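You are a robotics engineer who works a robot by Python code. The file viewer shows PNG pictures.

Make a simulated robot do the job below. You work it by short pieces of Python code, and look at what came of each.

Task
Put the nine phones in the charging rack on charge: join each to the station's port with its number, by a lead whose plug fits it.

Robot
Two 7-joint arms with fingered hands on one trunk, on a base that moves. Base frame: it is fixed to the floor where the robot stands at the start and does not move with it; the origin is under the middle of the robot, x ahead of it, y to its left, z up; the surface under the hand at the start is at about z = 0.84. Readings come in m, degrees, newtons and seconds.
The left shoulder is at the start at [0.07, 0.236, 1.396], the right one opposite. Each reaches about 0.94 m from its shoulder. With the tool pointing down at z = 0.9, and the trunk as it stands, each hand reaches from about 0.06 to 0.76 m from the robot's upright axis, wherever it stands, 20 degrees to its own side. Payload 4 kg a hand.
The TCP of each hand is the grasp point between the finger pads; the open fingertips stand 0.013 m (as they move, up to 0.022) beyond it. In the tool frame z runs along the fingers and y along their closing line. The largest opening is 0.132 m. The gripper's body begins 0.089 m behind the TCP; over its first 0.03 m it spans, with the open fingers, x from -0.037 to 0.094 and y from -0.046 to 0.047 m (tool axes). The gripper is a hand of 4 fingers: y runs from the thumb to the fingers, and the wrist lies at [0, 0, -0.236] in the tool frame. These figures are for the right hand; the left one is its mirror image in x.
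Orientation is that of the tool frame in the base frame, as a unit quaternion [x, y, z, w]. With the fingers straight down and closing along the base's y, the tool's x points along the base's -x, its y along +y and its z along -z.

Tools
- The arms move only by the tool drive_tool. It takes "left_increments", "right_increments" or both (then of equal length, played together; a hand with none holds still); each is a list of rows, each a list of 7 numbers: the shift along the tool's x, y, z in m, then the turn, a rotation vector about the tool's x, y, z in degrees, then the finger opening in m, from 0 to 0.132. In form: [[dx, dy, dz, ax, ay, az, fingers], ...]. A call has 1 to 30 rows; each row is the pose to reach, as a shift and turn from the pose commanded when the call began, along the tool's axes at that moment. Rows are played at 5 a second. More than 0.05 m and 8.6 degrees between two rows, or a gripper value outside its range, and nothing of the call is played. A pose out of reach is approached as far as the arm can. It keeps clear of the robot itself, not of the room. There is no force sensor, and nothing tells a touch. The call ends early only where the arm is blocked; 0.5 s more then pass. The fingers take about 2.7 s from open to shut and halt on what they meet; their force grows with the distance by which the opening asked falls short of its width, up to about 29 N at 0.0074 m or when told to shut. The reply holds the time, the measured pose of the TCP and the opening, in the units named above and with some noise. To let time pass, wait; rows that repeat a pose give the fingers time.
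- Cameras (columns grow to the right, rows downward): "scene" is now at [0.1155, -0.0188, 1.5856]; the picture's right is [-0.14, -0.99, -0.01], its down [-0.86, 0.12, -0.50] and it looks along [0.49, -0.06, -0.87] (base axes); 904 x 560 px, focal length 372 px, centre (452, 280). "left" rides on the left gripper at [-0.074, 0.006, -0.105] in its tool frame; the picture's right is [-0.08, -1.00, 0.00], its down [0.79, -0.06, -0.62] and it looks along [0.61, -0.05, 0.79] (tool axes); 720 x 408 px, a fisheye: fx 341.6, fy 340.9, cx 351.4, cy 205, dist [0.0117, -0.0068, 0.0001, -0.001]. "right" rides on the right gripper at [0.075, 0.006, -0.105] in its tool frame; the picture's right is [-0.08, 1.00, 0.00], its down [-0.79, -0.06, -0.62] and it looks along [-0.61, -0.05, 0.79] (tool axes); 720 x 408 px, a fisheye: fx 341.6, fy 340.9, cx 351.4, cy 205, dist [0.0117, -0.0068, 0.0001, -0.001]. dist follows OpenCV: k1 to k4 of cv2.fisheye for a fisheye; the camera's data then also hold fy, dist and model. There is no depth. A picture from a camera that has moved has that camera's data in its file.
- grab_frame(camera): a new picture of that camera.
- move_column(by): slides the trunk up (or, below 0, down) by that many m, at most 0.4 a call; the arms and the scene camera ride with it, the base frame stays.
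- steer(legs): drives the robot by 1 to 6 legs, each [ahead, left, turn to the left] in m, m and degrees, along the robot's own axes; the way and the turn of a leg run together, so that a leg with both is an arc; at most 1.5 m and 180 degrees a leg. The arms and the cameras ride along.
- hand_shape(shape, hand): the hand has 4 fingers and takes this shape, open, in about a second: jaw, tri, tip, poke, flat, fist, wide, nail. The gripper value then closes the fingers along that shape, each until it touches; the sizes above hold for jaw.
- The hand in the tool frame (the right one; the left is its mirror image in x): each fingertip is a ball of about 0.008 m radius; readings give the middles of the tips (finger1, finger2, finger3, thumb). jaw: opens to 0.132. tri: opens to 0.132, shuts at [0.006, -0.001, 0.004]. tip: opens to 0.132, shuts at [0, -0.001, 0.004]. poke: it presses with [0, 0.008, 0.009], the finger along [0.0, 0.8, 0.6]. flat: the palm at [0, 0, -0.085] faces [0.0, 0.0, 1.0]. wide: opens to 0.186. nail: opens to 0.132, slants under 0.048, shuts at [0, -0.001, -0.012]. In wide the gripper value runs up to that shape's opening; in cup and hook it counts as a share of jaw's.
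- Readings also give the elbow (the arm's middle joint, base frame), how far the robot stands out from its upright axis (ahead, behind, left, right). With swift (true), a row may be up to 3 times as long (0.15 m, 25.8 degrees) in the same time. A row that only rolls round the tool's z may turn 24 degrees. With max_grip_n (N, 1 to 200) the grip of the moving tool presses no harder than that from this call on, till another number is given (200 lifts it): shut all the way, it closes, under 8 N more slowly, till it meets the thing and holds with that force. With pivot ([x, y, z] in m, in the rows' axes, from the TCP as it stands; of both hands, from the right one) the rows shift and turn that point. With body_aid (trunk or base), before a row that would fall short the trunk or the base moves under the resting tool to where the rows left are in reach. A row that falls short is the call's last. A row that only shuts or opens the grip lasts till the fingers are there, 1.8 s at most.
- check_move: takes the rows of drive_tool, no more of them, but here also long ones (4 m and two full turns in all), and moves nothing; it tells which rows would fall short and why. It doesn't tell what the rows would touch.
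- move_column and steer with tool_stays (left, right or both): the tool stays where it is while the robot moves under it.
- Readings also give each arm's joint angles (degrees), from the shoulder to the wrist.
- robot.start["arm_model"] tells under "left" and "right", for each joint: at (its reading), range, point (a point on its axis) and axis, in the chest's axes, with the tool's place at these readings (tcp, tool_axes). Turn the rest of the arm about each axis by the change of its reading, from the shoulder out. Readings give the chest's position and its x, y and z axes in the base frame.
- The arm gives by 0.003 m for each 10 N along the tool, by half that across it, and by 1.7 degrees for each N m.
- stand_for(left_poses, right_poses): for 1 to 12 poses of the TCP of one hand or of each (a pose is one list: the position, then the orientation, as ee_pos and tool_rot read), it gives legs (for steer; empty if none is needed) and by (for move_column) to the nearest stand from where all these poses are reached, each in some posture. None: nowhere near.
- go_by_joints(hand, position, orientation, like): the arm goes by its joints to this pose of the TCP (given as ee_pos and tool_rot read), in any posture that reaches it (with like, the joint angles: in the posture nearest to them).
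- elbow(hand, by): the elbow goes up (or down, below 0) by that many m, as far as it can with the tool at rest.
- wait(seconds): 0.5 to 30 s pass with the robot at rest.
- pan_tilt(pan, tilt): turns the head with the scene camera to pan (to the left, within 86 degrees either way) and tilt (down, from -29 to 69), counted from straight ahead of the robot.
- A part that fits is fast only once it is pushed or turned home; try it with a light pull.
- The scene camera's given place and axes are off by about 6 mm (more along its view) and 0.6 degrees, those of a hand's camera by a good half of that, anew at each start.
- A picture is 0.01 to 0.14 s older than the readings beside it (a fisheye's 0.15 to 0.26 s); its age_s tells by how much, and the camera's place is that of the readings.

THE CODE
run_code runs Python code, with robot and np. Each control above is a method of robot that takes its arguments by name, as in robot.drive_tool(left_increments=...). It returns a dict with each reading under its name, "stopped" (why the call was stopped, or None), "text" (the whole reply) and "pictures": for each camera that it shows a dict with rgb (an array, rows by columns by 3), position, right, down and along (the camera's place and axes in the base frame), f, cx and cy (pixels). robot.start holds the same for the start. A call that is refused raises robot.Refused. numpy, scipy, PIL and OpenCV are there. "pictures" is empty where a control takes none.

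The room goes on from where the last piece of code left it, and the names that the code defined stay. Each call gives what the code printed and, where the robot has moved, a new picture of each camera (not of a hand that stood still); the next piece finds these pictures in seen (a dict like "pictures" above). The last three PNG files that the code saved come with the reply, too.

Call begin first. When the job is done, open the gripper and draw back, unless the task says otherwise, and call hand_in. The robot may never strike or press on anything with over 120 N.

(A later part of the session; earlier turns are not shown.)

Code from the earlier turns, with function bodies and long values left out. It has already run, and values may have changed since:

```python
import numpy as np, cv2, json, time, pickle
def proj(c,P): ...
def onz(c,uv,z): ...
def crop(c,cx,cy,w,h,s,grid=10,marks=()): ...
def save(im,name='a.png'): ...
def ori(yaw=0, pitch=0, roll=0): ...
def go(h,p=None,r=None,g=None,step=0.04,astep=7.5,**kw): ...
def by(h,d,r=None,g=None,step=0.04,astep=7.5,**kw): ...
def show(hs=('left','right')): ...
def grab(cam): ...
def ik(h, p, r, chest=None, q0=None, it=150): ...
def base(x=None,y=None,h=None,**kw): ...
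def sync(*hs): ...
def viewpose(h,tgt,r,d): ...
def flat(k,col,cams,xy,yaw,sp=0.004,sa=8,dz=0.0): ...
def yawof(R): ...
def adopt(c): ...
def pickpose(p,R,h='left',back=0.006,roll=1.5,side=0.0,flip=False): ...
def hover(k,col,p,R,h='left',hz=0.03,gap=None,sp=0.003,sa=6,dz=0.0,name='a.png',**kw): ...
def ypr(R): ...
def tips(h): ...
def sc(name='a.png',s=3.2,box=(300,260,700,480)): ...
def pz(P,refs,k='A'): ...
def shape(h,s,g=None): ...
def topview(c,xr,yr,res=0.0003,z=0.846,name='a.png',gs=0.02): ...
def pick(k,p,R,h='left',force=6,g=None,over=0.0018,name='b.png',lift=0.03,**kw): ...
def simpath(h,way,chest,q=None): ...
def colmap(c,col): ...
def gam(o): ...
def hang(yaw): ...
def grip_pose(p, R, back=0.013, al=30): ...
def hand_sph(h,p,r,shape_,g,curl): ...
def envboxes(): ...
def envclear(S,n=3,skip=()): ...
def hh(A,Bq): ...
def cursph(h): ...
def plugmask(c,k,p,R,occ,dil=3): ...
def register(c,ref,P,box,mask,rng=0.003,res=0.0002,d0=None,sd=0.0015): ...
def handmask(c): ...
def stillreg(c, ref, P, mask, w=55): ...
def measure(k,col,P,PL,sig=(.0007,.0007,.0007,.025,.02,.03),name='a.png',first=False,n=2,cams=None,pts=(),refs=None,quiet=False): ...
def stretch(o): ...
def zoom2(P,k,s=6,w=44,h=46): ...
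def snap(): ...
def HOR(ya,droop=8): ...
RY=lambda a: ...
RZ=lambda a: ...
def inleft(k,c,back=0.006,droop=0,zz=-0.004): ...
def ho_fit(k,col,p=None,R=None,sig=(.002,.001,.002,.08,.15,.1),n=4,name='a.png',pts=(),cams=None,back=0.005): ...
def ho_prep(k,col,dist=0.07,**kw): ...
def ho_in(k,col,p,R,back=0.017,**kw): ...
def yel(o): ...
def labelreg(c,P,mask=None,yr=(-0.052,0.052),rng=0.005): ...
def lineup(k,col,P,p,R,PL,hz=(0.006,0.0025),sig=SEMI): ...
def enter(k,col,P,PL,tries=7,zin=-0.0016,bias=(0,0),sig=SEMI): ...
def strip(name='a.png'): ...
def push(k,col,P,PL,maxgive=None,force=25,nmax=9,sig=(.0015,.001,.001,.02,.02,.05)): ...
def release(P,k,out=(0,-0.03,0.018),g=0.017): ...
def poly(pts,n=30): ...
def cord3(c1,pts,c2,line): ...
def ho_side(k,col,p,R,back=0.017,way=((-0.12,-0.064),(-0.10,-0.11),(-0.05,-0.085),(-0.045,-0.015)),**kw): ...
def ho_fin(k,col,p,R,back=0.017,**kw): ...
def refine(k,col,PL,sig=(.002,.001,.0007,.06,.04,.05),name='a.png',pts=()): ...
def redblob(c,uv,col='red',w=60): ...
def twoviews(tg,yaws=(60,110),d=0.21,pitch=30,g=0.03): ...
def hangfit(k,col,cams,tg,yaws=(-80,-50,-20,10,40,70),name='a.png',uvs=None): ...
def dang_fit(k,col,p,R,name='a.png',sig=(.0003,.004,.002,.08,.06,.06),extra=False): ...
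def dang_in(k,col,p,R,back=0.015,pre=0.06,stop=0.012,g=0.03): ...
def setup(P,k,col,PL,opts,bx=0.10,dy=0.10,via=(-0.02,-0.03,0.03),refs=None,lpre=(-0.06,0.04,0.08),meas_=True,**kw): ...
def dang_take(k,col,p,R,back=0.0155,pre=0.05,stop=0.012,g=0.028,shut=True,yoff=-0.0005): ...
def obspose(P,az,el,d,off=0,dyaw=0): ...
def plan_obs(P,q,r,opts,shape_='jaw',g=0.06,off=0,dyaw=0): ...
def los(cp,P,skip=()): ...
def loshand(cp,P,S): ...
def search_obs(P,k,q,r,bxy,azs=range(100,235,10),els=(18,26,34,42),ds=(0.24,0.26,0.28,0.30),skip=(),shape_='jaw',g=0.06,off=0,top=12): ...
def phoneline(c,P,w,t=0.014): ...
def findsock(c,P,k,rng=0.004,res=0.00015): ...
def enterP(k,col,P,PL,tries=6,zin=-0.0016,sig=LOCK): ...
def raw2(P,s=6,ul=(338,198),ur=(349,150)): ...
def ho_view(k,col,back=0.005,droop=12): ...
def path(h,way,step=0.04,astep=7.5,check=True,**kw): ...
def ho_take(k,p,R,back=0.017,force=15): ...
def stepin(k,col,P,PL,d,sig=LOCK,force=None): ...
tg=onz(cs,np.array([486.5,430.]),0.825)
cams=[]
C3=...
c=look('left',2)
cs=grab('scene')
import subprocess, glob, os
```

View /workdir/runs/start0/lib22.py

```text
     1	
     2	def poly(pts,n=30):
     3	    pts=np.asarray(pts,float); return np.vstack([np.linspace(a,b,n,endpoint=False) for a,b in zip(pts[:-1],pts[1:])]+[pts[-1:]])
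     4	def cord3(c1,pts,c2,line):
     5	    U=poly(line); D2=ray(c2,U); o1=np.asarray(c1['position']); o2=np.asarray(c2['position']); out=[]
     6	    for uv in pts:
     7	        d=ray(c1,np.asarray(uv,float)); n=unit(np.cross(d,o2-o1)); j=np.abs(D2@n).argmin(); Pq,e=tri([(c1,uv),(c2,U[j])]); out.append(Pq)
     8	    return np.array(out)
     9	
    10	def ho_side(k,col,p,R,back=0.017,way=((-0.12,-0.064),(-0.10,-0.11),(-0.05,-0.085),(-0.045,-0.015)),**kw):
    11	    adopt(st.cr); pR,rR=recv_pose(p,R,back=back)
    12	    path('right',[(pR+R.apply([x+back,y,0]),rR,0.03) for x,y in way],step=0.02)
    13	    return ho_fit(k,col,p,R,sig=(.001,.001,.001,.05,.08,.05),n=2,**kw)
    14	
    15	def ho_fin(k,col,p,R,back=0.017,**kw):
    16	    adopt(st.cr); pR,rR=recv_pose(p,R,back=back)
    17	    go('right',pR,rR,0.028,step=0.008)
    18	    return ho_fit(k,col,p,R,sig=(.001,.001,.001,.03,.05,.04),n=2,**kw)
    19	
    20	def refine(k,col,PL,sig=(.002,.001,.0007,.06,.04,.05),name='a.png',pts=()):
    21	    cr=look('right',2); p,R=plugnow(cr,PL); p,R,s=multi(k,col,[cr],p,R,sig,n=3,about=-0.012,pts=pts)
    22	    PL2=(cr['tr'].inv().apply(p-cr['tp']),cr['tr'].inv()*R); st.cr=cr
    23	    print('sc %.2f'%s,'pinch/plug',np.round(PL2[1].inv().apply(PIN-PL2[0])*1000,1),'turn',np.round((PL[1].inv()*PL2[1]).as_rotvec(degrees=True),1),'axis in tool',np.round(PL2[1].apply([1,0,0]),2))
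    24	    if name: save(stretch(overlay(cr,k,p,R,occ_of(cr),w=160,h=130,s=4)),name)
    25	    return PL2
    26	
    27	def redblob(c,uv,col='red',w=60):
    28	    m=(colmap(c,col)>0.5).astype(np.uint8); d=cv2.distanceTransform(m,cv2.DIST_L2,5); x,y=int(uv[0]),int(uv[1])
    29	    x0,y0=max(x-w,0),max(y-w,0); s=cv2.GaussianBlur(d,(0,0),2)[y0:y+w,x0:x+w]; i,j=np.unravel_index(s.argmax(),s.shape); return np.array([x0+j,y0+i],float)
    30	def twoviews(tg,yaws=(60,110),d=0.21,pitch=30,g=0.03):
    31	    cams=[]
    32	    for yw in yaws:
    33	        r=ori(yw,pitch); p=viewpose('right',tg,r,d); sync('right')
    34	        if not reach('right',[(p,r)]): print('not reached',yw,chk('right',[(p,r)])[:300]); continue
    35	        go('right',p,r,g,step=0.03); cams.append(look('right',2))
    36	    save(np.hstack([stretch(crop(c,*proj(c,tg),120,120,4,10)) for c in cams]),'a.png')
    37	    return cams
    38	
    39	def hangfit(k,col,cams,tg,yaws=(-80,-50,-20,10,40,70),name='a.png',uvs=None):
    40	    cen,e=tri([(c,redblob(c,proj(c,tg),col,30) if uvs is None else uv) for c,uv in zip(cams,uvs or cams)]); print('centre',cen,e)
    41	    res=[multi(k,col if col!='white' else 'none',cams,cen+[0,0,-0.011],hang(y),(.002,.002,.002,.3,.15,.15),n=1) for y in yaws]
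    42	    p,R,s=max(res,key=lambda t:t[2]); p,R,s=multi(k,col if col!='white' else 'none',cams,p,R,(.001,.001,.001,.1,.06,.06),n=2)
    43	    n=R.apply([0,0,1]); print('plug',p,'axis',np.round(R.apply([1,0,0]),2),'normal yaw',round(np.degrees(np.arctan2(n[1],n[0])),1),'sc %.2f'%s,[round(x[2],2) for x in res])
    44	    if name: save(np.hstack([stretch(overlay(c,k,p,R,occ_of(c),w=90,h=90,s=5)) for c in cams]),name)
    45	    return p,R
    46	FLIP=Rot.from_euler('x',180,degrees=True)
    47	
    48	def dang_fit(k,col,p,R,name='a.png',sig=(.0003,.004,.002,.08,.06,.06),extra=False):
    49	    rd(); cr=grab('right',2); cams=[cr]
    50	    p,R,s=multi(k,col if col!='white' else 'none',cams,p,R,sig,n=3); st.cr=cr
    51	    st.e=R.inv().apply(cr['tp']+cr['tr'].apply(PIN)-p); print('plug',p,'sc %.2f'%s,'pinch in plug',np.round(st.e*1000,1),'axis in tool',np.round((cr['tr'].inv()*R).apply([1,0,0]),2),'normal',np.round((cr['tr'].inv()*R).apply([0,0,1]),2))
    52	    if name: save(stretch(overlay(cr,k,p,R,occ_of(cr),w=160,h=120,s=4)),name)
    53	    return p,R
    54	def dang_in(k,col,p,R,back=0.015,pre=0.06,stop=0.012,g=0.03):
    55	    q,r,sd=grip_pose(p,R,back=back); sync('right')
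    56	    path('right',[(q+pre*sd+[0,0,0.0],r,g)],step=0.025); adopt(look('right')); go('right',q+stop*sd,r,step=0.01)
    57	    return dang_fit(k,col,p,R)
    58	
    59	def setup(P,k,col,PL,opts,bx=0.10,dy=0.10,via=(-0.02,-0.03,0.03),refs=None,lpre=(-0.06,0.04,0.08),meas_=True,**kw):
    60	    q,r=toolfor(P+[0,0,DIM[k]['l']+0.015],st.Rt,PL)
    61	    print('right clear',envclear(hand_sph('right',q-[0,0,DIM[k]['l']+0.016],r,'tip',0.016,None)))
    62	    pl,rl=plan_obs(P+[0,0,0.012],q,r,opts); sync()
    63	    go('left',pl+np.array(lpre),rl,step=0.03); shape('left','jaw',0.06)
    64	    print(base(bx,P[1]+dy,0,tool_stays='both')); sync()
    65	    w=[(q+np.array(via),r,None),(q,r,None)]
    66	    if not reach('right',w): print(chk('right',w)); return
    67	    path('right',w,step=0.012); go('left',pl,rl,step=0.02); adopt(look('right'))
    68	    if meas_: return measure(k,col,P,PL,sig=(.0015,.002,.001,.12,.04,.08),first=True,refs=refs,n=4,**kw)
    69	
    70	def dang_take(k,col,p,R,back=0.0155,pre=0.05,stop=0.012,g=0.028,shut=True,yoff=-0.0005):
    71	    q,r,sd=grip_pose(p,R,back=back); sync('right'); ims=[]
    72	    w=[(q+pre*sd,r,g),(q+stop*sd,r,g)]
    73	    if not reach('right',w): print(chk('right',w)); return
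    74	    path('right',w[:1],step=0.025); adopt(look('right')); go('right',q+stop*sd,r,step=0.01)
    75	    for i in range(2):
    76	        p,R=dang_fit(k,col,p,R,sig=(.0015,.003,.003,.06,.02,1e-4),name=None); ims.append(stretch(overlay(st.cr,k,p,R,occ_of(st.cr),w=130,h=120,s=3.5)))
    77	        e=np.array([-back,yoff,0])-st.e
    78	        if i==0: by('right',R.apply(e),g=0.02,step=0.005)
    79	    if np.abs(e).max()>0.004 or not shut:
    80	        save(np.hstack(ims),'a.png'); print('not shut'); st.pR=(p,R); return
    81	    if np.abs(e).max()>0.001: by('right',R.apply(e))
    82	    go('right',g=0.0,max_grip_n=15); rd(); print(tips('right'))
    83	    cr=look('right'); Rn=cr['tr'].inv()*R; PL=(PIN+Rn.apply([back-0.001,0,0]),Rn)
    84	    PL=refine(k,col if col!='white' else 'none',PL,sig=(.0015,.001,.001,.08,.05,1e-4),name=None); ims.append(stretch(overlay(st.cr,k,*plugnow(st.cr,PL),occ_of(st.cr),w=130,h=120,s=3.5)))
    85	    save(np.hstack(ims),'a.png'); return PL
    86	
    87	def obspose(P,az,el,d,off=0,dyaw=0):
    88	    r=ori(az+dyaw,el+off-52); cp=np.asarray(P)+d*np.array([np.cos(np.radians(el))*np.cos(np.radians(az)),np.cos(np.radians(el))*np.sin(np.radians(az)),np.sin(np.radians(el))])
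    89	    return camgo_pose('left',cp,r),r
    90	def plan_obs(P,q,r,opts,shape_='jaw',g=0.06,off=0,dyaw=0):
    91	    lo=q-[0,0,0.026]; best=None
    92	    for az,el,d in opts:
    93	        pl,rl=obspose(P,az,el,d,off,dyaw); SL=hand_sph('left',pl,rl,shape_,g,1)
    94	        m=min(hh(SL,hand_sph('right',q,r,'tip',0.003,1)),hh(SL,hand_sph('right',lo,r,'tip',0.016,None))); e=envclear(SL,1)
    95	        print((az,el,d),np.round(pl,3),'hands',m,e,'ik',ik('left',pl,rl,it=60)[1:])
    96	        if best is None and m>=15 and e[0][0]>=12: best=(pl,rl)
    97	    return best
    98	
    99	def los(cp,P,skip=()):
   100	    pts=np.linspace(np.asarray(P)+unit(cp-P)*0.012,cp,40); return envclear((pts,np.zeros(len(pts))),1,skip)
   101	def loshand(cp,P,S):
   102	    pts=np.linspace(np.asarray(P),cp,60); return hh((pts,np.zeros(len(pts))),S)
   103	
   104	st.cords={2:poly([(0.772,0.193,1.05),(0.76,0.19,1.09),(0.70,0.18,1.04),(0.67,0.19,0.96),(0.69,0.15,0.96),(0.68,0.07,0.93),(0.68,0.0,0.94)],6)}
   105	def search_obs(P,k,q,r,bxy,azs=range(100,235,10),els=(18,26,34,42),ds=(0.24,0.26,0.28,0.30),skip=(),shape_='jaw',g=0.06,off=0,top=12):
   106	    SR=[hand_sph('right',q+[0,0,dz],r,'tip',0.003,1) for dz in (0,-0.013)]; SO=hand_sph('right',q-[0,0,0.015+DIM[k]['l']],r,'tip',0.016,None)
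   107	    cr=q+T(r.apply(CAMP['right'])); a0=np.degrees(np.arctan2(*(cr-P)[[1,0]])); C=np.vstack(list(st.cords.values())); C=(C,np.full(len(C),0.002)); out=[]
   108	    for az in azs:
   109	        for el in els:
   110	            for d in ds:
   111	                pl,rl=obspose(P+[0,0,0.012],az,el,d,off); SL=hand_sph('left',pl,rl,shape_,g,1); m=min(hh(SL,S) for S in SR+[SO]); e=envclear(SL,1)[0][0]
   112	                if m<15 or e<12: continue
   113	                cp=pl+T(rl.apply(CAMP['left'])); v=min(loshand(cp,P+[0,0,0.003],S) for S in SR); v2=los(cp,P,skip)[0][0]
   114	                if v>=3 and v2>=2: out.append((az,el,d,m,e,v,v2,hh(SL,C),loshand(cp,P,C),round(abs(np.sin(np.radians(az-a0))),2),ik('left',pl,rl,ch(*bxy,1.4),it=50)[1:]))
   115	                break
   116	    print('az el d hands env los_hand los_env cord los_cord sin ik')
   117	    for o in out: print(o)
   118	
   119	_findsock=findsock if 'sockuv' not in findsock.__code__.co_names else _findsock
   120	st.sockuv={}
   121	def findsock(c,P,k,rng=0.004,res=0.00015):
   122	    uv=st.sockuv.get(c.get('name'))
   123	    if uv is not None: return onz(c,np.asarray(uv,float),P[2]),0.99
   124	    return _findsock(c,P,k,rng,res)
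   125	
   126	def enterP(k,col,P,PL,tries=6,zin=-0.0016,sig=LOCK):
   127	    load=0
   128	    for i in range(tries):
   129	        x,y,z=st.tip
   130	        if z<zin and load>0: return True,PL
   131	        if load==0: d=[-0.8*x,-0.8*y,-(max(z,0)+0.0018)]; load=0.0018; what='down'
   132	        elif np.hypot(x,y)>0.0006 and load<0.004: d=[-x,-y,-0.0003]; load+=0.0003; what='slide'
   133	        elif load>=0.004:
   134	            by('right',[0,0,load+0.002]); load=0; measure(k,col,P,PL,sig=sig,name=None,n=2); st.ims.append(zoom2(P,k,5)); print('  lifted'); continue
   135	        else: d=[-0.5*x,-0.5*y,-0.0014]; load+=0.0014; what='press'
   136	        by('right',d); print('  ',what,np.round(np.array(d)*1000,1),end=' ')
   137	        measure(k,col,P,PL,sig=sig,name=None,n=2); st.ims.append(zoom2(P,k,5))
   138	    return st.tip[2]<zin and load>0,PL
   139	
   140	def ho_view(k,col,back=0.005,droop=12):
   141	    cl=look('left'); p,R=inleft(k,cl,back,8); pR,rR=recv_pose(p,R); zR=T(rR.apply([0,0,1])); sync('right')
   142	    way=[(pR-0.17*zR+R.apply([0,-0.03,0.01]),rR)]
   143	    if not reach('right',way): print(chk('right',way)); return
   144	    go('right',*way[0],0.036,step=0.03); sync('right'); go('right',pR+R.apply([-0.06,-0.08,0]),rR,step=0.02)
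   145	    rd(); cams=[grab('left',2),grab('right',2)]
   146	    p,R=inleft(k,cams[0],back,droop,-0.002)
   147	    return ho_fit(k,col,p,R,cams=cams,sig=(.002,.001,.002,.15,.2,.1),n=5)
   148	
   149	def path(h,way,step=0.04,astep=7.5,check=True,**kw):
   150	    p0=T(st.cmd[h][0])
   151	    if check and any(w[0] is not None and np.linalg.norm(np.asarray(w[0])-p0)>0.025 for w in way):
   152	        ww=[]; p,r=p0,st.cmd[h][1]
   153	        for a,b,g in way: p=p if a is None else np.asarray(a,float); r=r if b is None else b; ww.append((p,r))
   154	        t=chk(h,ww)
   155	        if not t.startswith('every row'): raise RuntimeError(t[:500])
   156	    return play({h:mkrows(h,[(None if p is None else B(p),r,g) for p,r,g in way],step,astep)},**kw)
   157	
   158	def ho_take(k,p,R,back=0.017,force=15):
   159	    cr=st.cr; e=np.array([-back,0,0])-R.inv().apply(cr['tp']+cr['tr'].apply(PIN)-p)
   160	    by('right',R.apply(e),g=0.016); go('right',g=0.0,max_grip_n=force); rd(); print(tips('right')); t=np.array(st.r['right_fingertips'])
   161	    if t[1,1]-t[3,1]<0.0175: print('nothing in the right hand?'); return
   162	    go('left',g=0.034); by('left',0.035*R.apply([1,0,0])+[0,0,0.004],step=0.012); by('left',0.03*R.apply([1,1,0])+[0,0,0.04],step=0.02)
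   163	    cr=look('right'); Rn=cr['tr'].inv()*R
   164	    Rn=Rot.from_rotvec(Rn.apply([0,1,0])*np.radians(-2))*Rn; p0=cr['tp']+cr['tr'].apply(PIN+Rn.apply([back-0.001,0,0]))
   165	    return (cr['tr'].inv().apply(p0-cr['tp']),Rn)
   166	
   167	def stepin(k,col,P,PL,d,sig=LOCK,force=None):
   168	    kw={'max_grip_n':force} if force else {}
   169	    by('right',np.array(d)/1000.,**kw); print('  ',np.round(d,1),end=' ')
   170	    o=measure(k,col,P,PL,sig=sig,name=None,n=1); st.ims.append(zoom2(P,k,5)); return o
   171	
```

```python
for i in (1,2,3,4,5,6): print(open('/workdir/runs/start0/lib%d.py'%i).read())
c=look('left',2); save(c['rgb'],'a.png'); sc('b.png',s=2.2,box=(250,200,750,500))
```

```text
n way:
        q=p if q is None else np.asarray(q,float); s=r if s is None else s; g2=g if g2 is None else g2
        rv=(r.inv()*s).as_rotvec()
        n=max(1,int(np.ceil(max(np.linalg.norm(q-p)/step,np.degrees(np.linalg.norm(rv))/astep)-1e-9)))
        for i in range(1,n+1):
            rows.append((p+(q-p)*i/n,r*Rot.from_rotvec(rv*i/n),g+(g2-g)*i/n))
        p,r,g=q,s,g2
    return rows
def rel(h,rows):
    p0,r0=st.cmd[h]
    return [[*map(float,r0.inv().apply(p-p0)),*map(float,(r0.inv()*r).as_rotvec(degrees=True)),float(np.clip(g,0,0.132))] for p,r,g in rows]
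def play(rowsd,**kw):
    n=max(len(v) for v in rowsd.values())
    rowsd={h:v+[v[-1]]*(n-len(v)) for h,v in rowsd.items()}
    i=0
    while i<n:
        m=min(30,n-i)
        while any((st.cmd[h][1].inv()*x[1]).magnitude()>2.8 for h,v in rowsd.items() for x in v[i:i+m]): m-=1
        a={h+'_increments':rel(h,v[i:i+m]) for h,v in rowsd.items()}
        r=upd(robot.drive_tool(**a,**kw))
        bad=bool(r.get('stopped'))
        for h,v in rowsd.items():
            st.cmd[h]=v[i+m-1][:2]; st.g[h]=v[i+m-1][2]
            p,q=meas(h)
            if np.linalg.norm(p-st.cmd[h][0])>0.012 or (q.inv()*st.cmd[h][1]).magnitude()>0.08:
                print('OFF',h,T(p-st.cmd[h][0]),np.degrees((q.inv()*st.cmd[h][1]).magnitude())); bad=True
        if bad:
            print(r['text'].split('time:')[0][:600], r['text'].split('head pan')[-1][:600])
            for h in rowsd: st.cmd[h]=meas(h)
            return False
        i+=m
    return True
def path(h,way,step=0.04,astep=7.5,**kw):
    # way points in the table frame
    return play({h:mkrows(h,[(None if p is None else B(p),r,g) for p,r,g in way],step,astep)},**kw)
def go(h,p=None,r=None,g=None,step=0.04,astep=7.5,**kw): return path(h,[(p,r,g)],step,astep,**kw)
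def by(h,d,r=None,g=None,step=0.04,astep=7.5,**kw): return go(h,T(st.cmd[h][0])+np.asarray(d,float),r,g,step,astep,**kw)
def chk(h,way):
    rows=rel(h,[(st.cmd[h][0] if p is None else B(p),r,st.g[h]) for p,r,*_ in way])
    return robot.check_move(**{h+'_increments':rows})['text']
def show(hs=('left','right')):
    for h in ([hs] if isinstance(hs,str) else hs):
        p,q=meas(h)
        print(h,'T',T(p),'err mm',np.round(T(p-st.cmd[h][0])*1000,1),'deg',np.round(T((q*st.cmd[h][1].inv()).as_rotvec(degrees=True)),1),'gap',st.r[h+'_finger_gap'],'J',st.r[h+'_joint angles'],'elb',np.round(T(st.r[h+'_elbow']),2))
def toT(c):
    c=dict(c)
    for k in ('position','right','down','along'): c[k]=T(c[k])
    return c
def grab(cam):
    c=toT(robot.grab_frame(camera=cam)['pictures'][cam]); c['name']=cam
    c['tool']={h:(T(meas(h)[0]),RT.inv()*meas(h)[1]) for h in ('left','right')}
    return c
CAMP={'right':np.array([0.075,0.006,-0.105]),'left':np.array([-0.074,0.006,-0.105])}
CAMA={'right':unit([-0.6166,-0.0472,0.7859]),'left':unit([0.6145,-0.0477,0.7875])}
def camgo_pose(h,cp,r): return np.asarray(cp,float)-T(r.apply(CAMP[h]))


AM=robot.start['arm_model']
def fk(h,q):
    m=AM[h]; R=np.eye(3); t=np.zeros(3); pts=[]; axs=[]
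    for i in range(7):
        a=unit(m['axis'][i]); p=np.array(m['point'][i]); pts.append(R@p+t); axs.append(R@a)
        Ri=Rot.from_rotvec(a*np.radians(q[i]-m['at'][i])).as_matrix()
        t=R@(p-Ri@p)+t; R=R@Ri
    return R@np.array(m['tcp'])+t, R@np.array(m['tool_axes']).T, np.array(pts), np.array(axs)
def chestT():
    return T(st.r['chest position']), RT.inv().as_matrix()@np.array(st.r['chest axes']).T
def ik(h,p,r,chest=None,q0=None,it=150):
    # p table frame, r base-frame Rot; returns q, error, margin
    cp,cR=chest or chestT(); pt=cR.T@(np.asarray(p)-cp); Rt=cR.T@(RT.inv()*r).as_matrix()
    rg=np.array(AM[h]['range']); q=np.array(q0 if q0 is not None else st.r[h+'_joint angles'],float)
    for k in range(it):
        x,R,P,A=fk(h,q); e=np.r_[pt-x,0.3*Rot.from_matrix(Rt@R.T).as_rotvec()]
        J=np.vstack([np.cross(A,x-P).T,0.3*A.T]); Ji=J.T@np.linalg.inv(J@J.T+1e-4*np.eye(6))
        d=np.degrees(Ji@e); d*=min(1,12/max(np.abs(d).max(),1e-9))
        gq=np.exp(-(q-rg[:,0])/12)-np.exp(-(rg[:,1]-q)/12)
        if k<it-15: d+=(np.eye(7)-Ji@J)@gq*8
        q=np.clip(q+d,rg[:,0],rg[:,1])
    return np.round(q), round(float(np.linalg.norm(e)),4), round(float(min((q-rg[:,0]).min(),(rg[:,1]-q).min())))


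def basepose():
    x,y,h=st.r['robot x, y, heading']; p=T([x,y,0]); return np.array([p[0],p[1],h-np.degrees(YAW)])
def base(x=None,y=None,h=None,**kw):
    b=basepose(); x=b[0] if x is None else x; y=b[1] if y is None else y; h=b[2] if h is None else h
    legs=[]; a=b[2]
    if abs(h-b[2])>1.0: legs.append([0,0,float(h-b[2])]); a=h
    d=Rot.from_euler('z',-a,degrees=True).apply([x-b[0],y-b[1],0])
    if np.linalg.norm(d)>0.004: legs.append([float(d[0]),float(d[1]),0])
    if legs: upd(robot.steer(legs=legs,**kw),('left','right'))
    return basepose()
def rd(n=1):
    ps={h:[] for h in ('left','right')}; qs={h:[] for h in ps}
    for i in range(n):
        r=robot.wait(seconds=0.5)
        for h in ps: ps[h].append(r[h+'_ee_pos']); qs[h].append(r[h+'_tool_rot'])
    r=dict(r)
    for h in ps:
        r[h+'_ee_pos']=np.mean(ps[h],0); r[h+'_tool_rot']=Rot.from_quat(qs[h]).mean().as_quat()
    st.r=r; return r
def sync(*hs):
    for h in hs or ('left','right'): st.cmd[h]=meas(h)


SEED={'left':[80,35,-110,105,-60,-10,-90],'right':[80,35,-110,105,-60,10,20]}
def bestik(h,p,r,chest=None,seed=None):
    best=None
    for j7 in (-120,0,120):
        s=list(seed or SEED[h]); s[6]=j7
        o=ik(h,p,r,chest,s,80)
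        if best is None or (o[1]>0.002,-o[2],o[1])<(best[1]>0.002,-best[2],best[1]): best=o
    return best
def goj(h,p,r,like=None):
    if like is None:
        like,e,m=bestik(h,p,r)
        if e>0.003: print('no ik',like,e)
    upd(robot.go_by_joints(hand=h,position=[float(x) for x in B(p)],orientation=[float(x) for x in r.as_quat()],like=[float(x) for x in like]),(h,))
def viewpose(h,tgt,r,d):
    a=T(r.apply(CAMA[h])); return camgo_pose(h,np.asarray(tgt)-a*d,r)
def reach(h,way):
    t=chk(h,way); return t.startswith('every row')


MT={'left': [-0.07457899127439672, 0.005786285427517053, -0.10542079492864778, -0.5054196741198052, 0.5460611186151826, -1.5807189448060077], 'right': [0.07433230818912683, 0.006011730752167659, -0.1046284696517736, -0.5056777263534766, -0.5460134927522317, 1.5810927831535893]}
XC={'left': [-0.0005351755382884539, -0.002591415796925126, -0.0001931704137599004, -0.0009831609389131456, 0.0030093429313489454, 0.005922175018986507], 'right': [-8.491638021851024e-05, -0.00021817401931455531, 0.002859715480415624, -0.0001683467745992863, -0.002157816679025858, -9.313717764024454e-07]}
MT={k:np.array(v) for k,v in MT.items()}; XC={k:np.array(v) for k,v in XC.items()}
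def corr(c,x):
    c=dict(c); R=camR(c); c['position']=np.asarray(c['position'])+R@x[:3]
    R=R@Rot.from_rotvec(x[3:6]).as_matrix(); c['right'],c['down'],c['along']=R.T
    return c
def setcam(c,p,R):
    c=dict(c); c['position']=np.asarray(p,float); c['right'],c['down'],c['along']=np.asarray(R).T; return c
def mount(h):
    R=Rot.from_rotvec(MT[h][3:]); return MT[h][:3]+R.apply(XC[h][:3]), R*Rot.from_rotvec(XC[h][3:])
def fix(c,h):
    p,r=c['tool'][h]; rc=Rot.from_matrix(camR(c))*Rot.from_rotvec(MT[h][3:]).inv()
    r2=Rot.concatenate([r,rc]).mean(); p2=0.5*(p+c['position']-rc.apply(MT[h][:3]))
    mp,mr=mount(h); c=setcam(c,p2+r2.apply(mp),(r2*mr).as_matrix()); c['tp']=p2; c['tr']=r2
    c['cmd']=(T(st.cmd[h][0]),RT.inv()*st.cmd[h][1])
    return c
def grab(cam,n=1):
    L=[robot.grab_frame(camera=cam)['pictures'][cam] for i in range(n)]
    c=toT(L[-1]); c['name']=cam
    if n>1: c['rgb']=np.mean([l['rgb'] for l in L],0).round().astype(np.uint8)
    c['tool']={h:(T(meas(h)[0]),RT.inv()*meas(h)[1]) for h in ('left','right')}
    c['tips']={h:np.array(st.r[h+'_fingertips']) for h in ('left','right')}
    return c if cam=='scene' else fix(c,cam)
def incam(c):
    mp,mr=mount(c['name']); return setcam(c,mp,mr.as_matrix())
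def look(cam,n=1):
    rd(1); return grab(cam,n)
at 1485 s; pictures: scene, a.png, b.png
```

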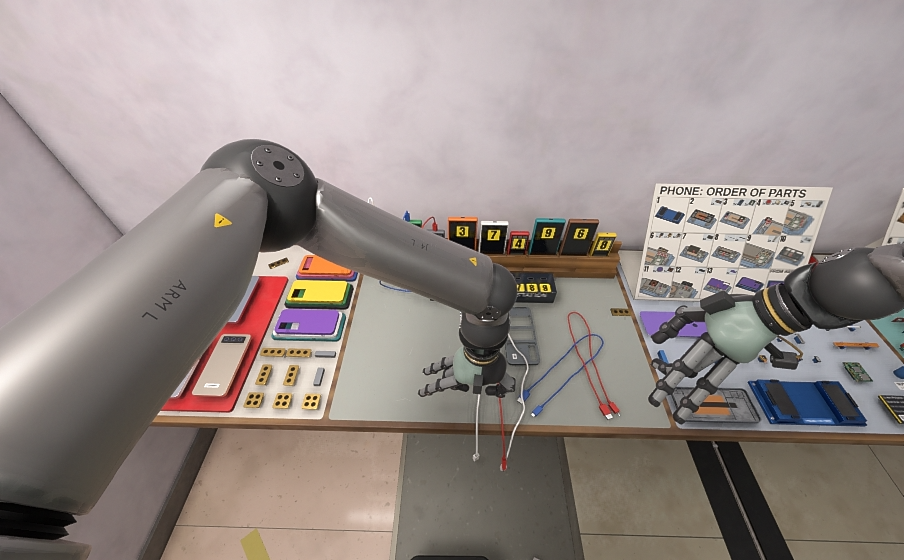

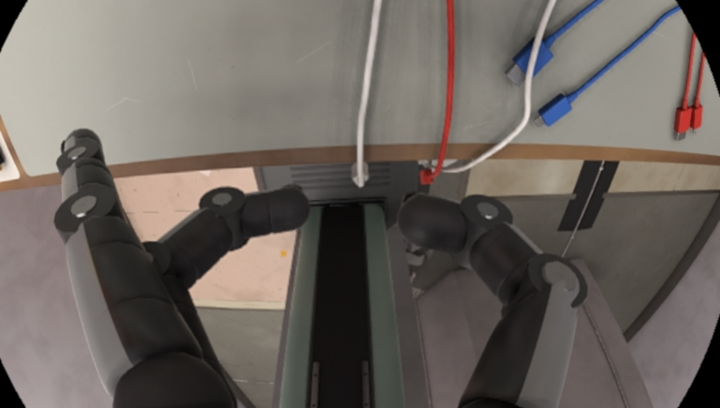

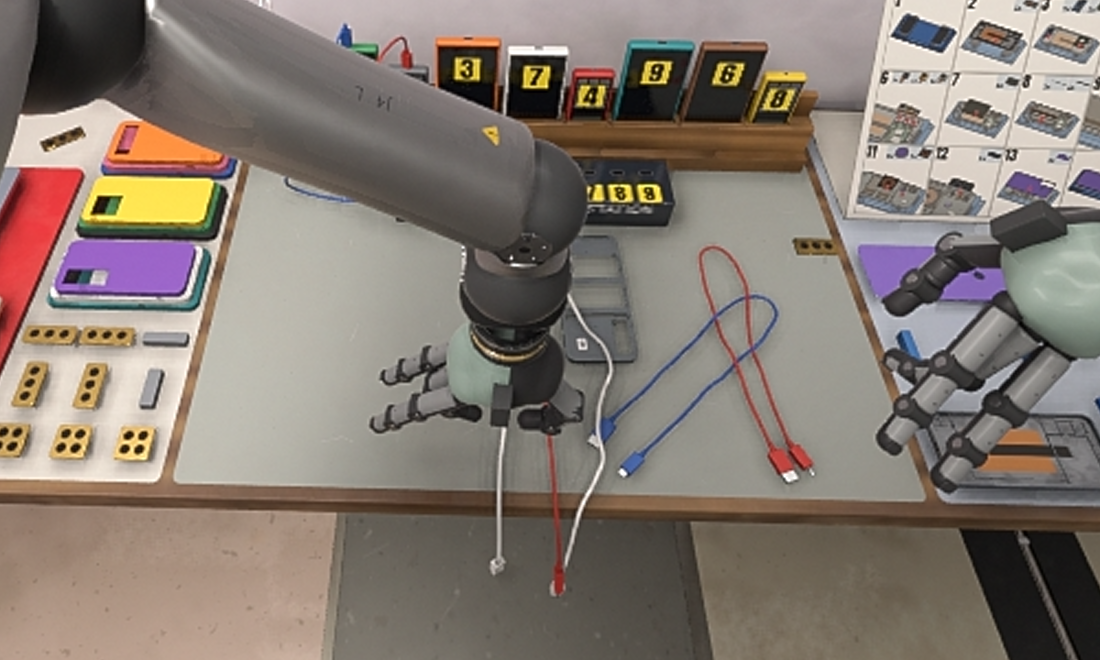

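```python
adopt(c); r=ori(-5,0,3)
go('left',[0.338,-0.0560,0.872],r,0.018,step=0.02); c1=look('left'); adopt(c1)
go('left',[0.338,-0.0560,0.845],r,step=0.006); c2=look('left')
go('left',g=0.0,max_grip_n=5); c3=look('left'); print(tips('left'))
by('left',[0.0,0,0.03],step=0.008); c4=look('left'); print(tips('left'))
save(np.hstack([crop(x,352,190,150,150,2.5,0) for x in (c1,c2,c3,c4)]),'a.png')
```

```text
(0.0, [[-23, 92, -3], [1, 5, -10], [23, 92, -4], [0, -11, -12]])
(0.0, [[-23, 82, 2], [1, 5, -10], [23, 82, 2], [0, -11, -12]])
at 1492 s; pictures: scene, left, a.png
```

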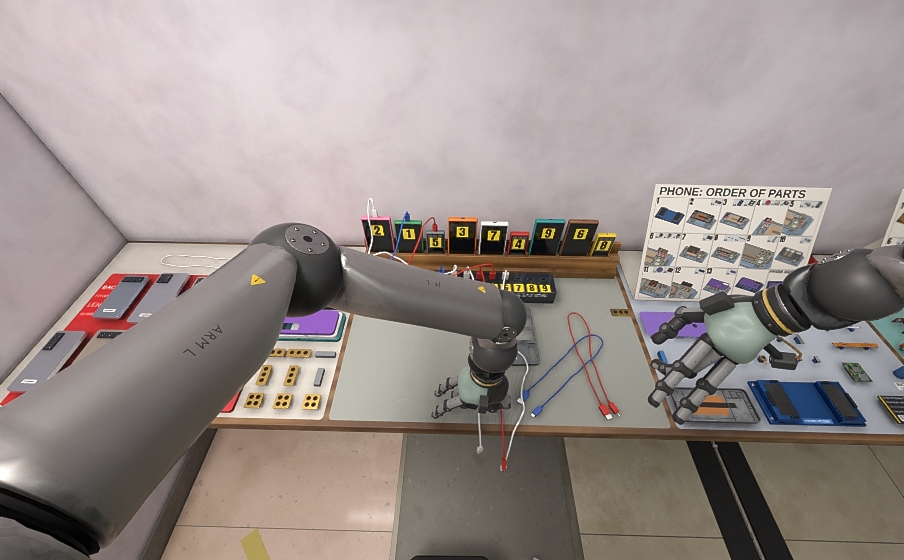

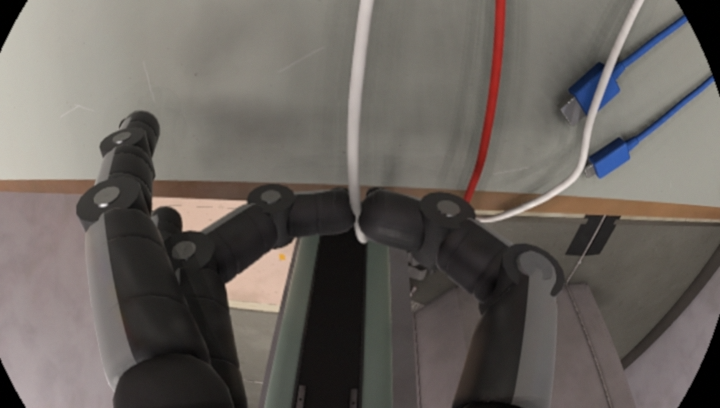

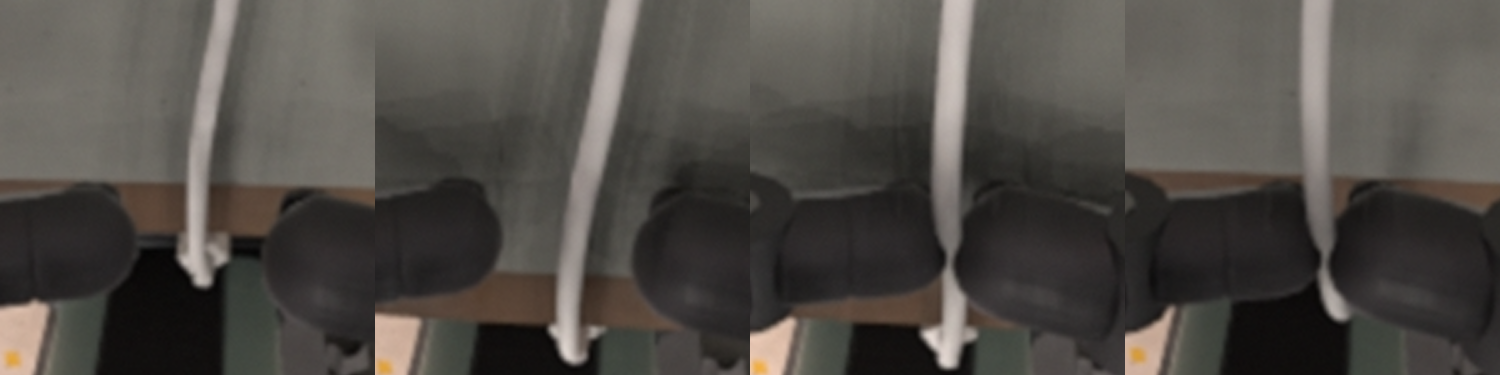

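```python
path('left',[([0.345,-0.056,0.93],ori(-5,0,3),None),([0.36,-0.04,0.96],ori(-8,0,3),None),([0.415,0.075,0.96],ori(-20,0,3),None)],step=0.015)
c=look('left'); sc('b.png',s=2.2,box=(250,200,750,500)); print(tips('left'))
```

```text
(0.0, [[-23, 82, 2], [1, 5, -10], [23, 82, 2], [0, -11, -12]])
at 1496 s; pictures: scene, left, b.png
```

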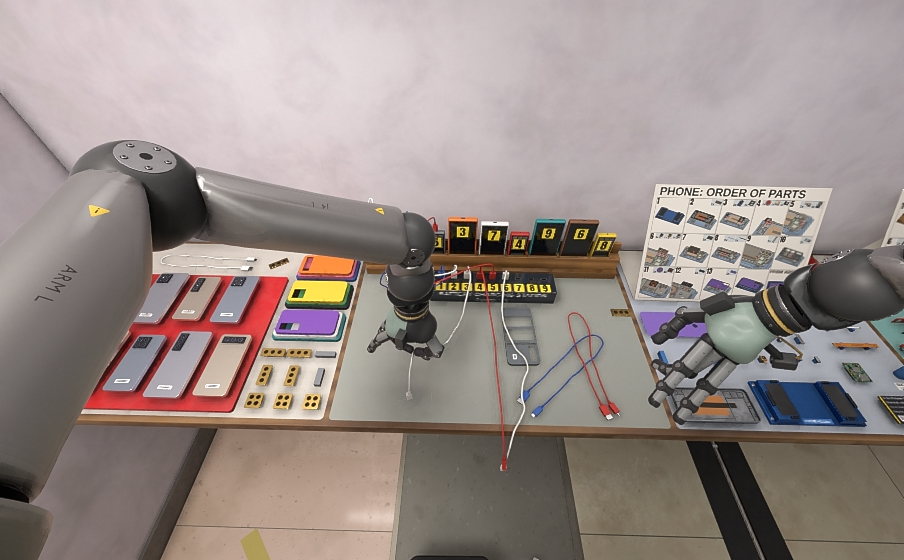

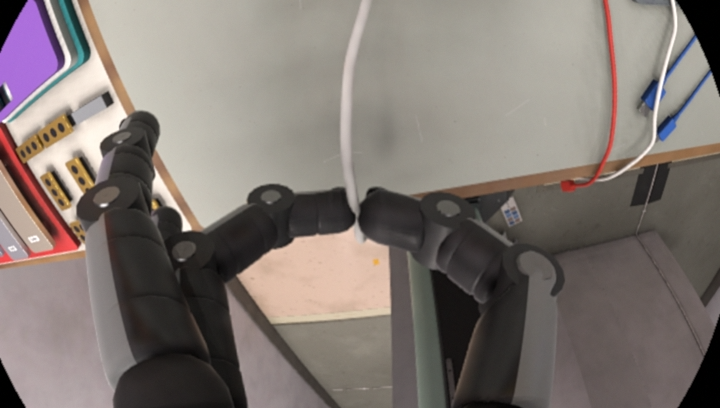

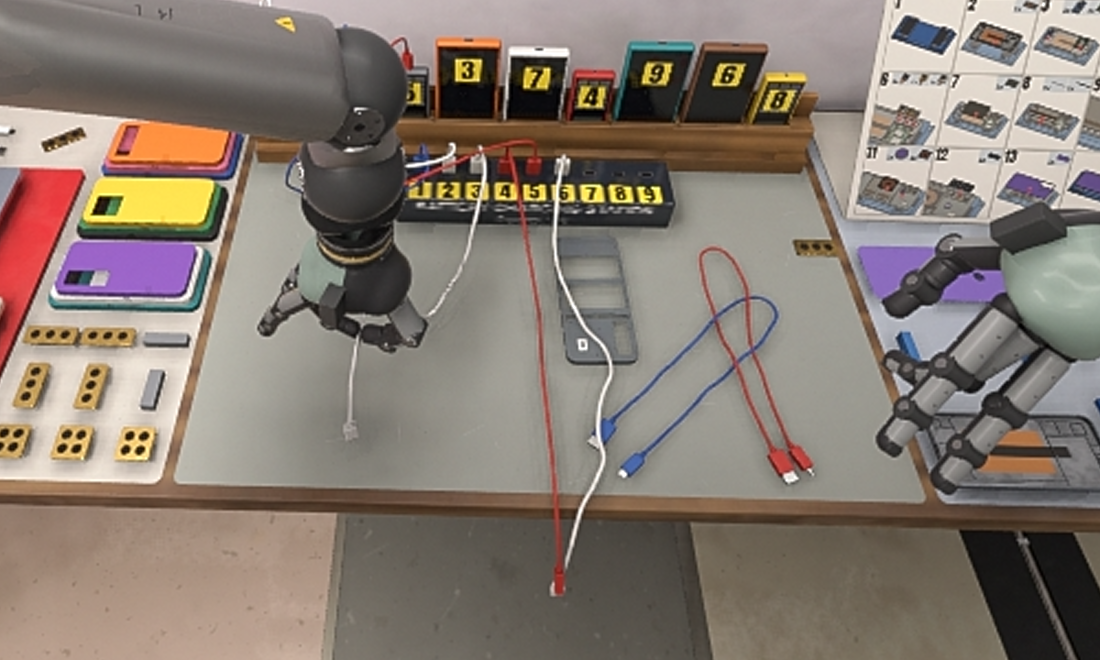

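```python
r=ori(-25,0,3)
path('left',[([0.425,0.10,0.935],r,None),([0.435,0.10,0.915],r,None),([0.455,0.09,0.885],r,None),([0.465,0.085,0.865],r,None),([0.468,0.083,0.848],r,None)],step=0.008)
c1=sc(None or 'b.png',s=2.2,box=(250,200,750,500))
go('left',g=0.02); by('left',[0,0,0.05],step=0.012); by('left',[-0.05,0.02,0.05],step=0.02)
c=look('left',2); topview(c,(0.32,0.50),(0.0,0.22),res=0.0003)
```

```text
at 1505 s; pictures: scene, left, b.png, a.png
```

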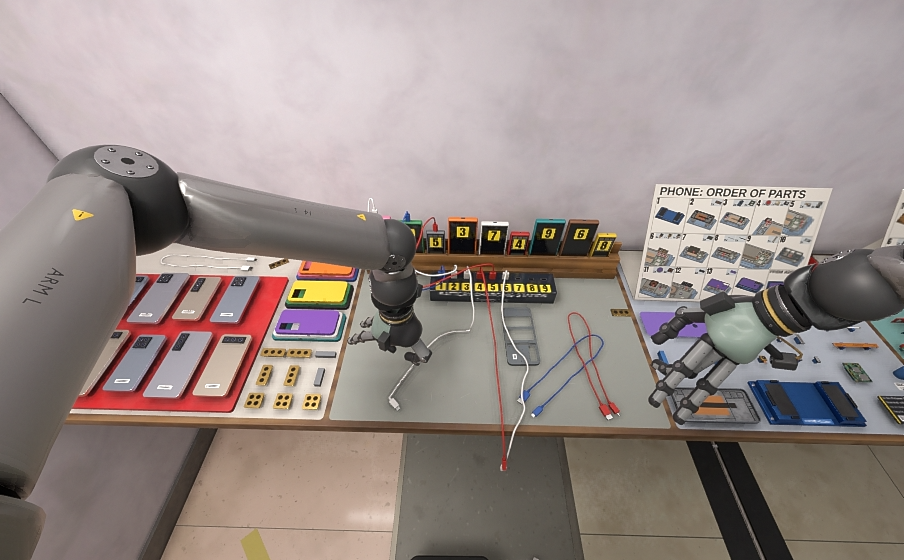

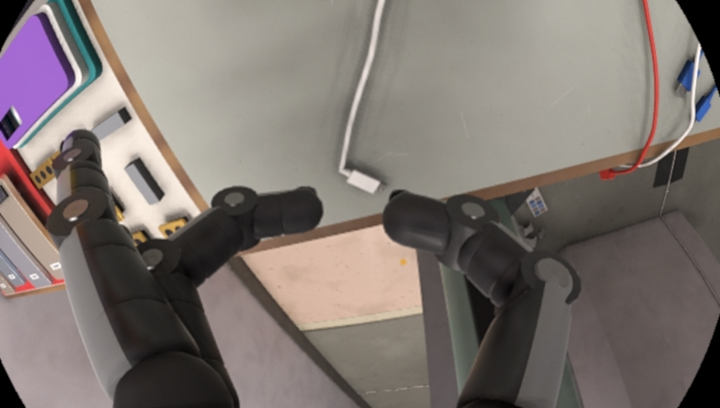

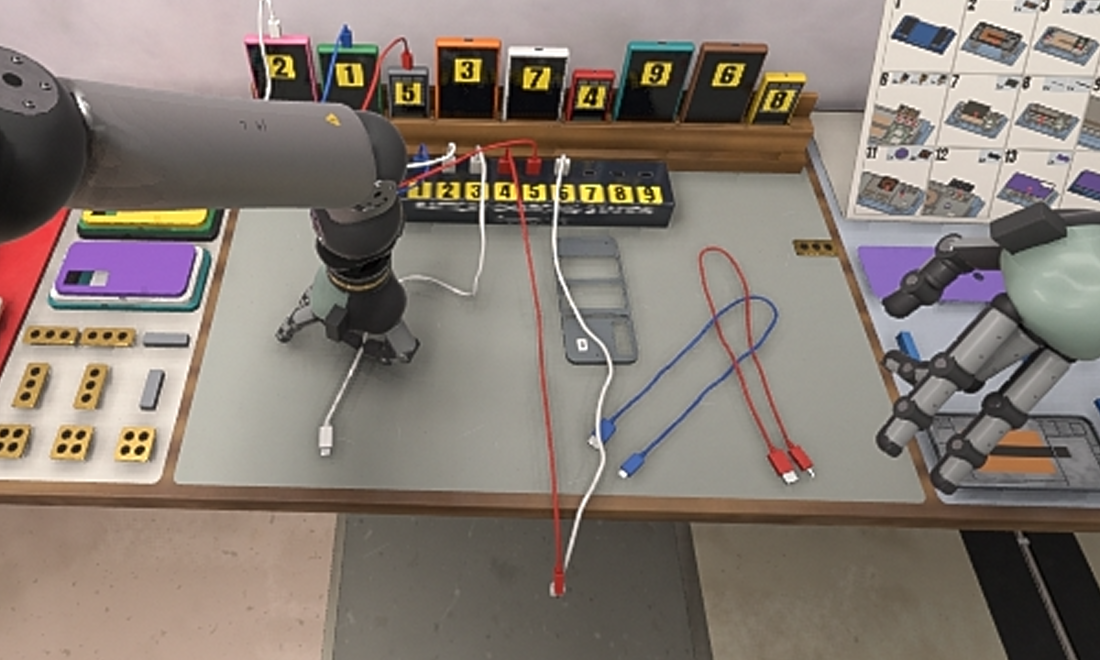

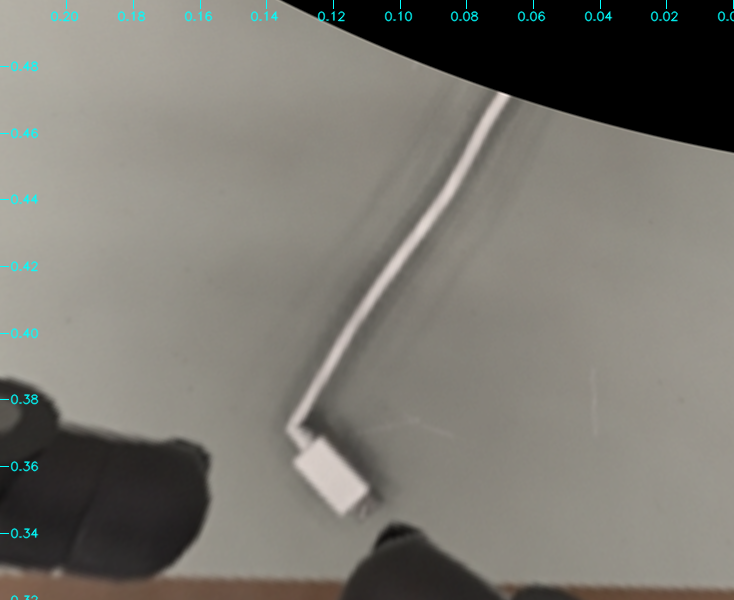

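```python
k,col='C','white'
p,R,s=flat(k,col,[c],(0.357,0.120),220); print(p,yawof(R),s)
q,r=pickpose(p,R,roll=3); print(q, ik('left',q+[0,0,0.84],r,q0=[90,10,-120,100,-55,0,100]))
sync('left'); go('left',q+[0,0,0.96],ori(100,0,3)); go('left',q+[0,0,0.94],r); show('left')
p,R=hover(k,col,p,R,roll=3,back=0.004,gap=0.020)
```

```text
[0.3514 0.1126 0.8455] -136.5877760418466 1.0910340079881131
[0.3564 0.116  0.    ] (array([  71.,   25., -112.,   89.,  -56.,  -18.,  105.]), 0.0, 28)
left T [0.3548 0.1173 0.9404] err mm [-1.6  1.3  0.4] deg [-0.   0.1  0.3] gap 0.0202 J [73.6, 31.2, -98.3, 101.0, -73.1, -18.2, 111.5] elb [0.26 0.38 1.33]
plug [0.3485 0.1108 0.8455] -137.8 score 1.04 moved [-2.9 -1.8 -0. ]
at 1514 s; pictures: scene, left, a.png
```

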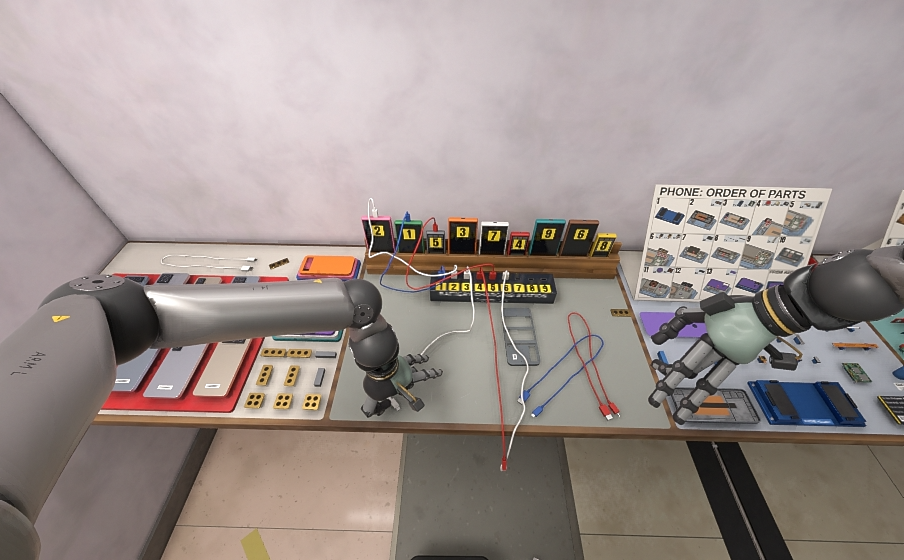

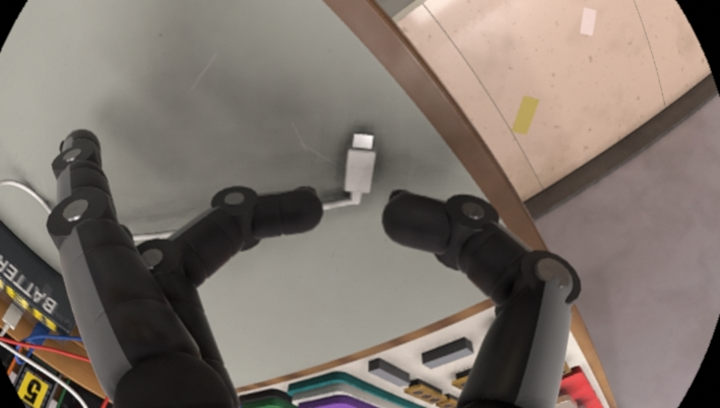

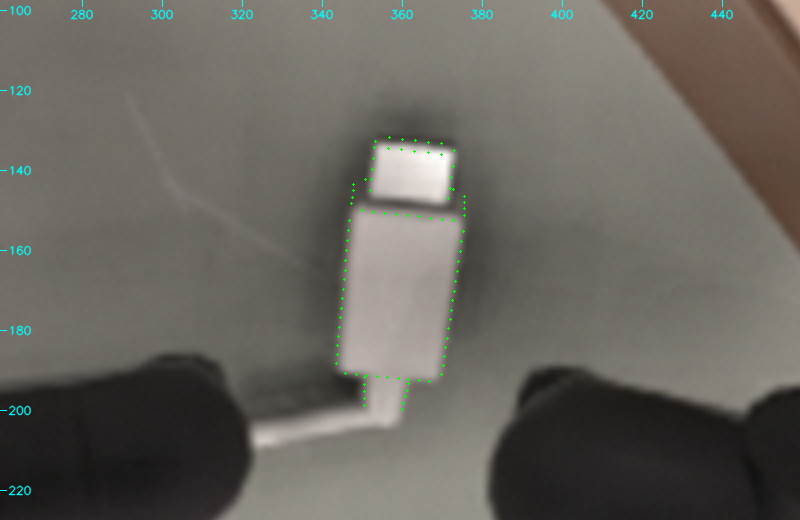

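```python
pick(k,p,R,roll=3,back=0.004)
```

```text
down [-0.7  0.6 -0.4] [0.3514 0.1133 0.8378] (0.0207, [[-24, 102, -12], [0, 18, -11], [23, 103, -12], [0, -19, -12]])
shut (0.0083, [[-24, 91, -3], [-1, 11, -11], [23, 91, -3], [1, -14, -13]])
lifted (0.007, [[-23, 80, 5], [1, 9, -11], [23, 78, 4], [1, -14, -13]])
at 1521 s; pictures: scene, left, b.png
```

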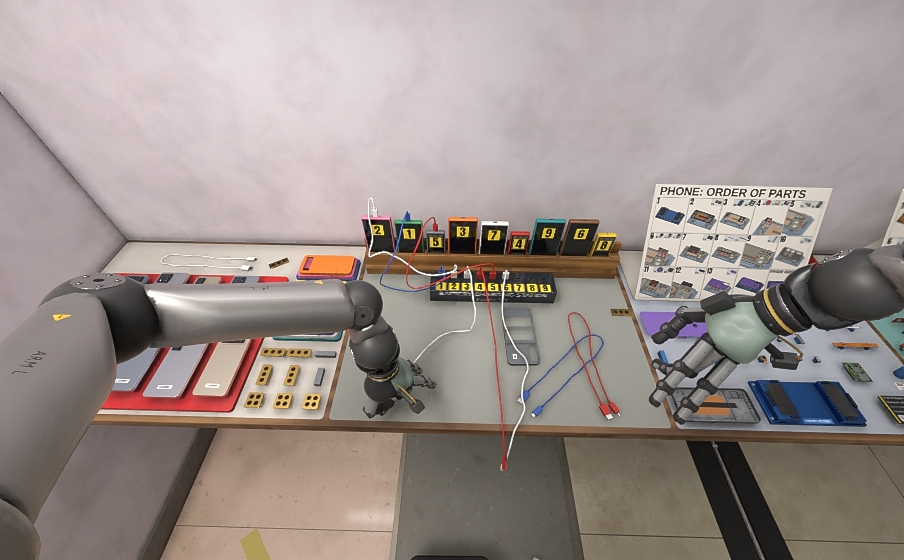

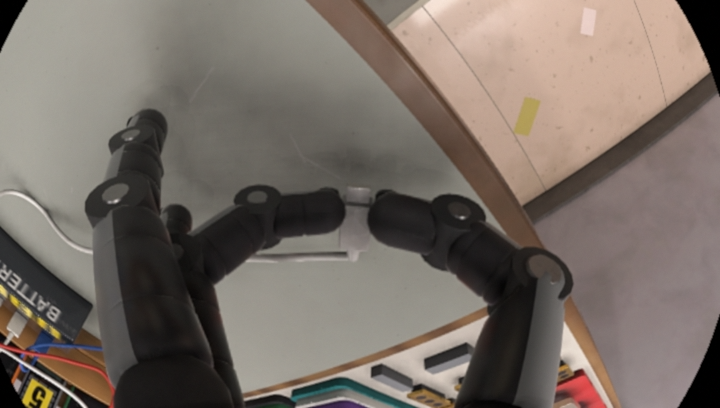

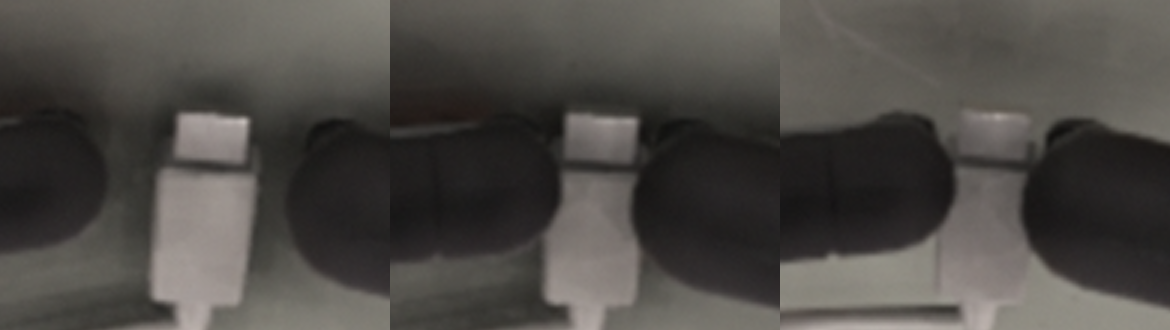

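```python
go('left',[0.39,0.10,0.96],ori(190,0,2),step=0.015); go('left',[0.44,0.07,1.03],ori(110,0),step=0.02); go('left',[0.50,0.03,1.08],ori(38,0),step=0.02)
print(base(-0.02,-0.02,0,tool_stays='both')); sync(); print(tips('left'))
col='none'
p,R=ho_view(k,col,back=0.005)
```

```text
[-0.0189 -0.0241  0.    ]
(0.0069, [[-23, 79, 3], [1, 9, -11], [23, 78, 4], [0, -14, -13]])
plug [0.5044 0.0293 1.0825] [37.3  4.9  3. ] sc 1.44 in left [-1.9 -1.8 -2.1] right pinch in plug [-71.6 -78.3  -8.9]
at 1537 s; pictures: scene, right, left, a.png
```

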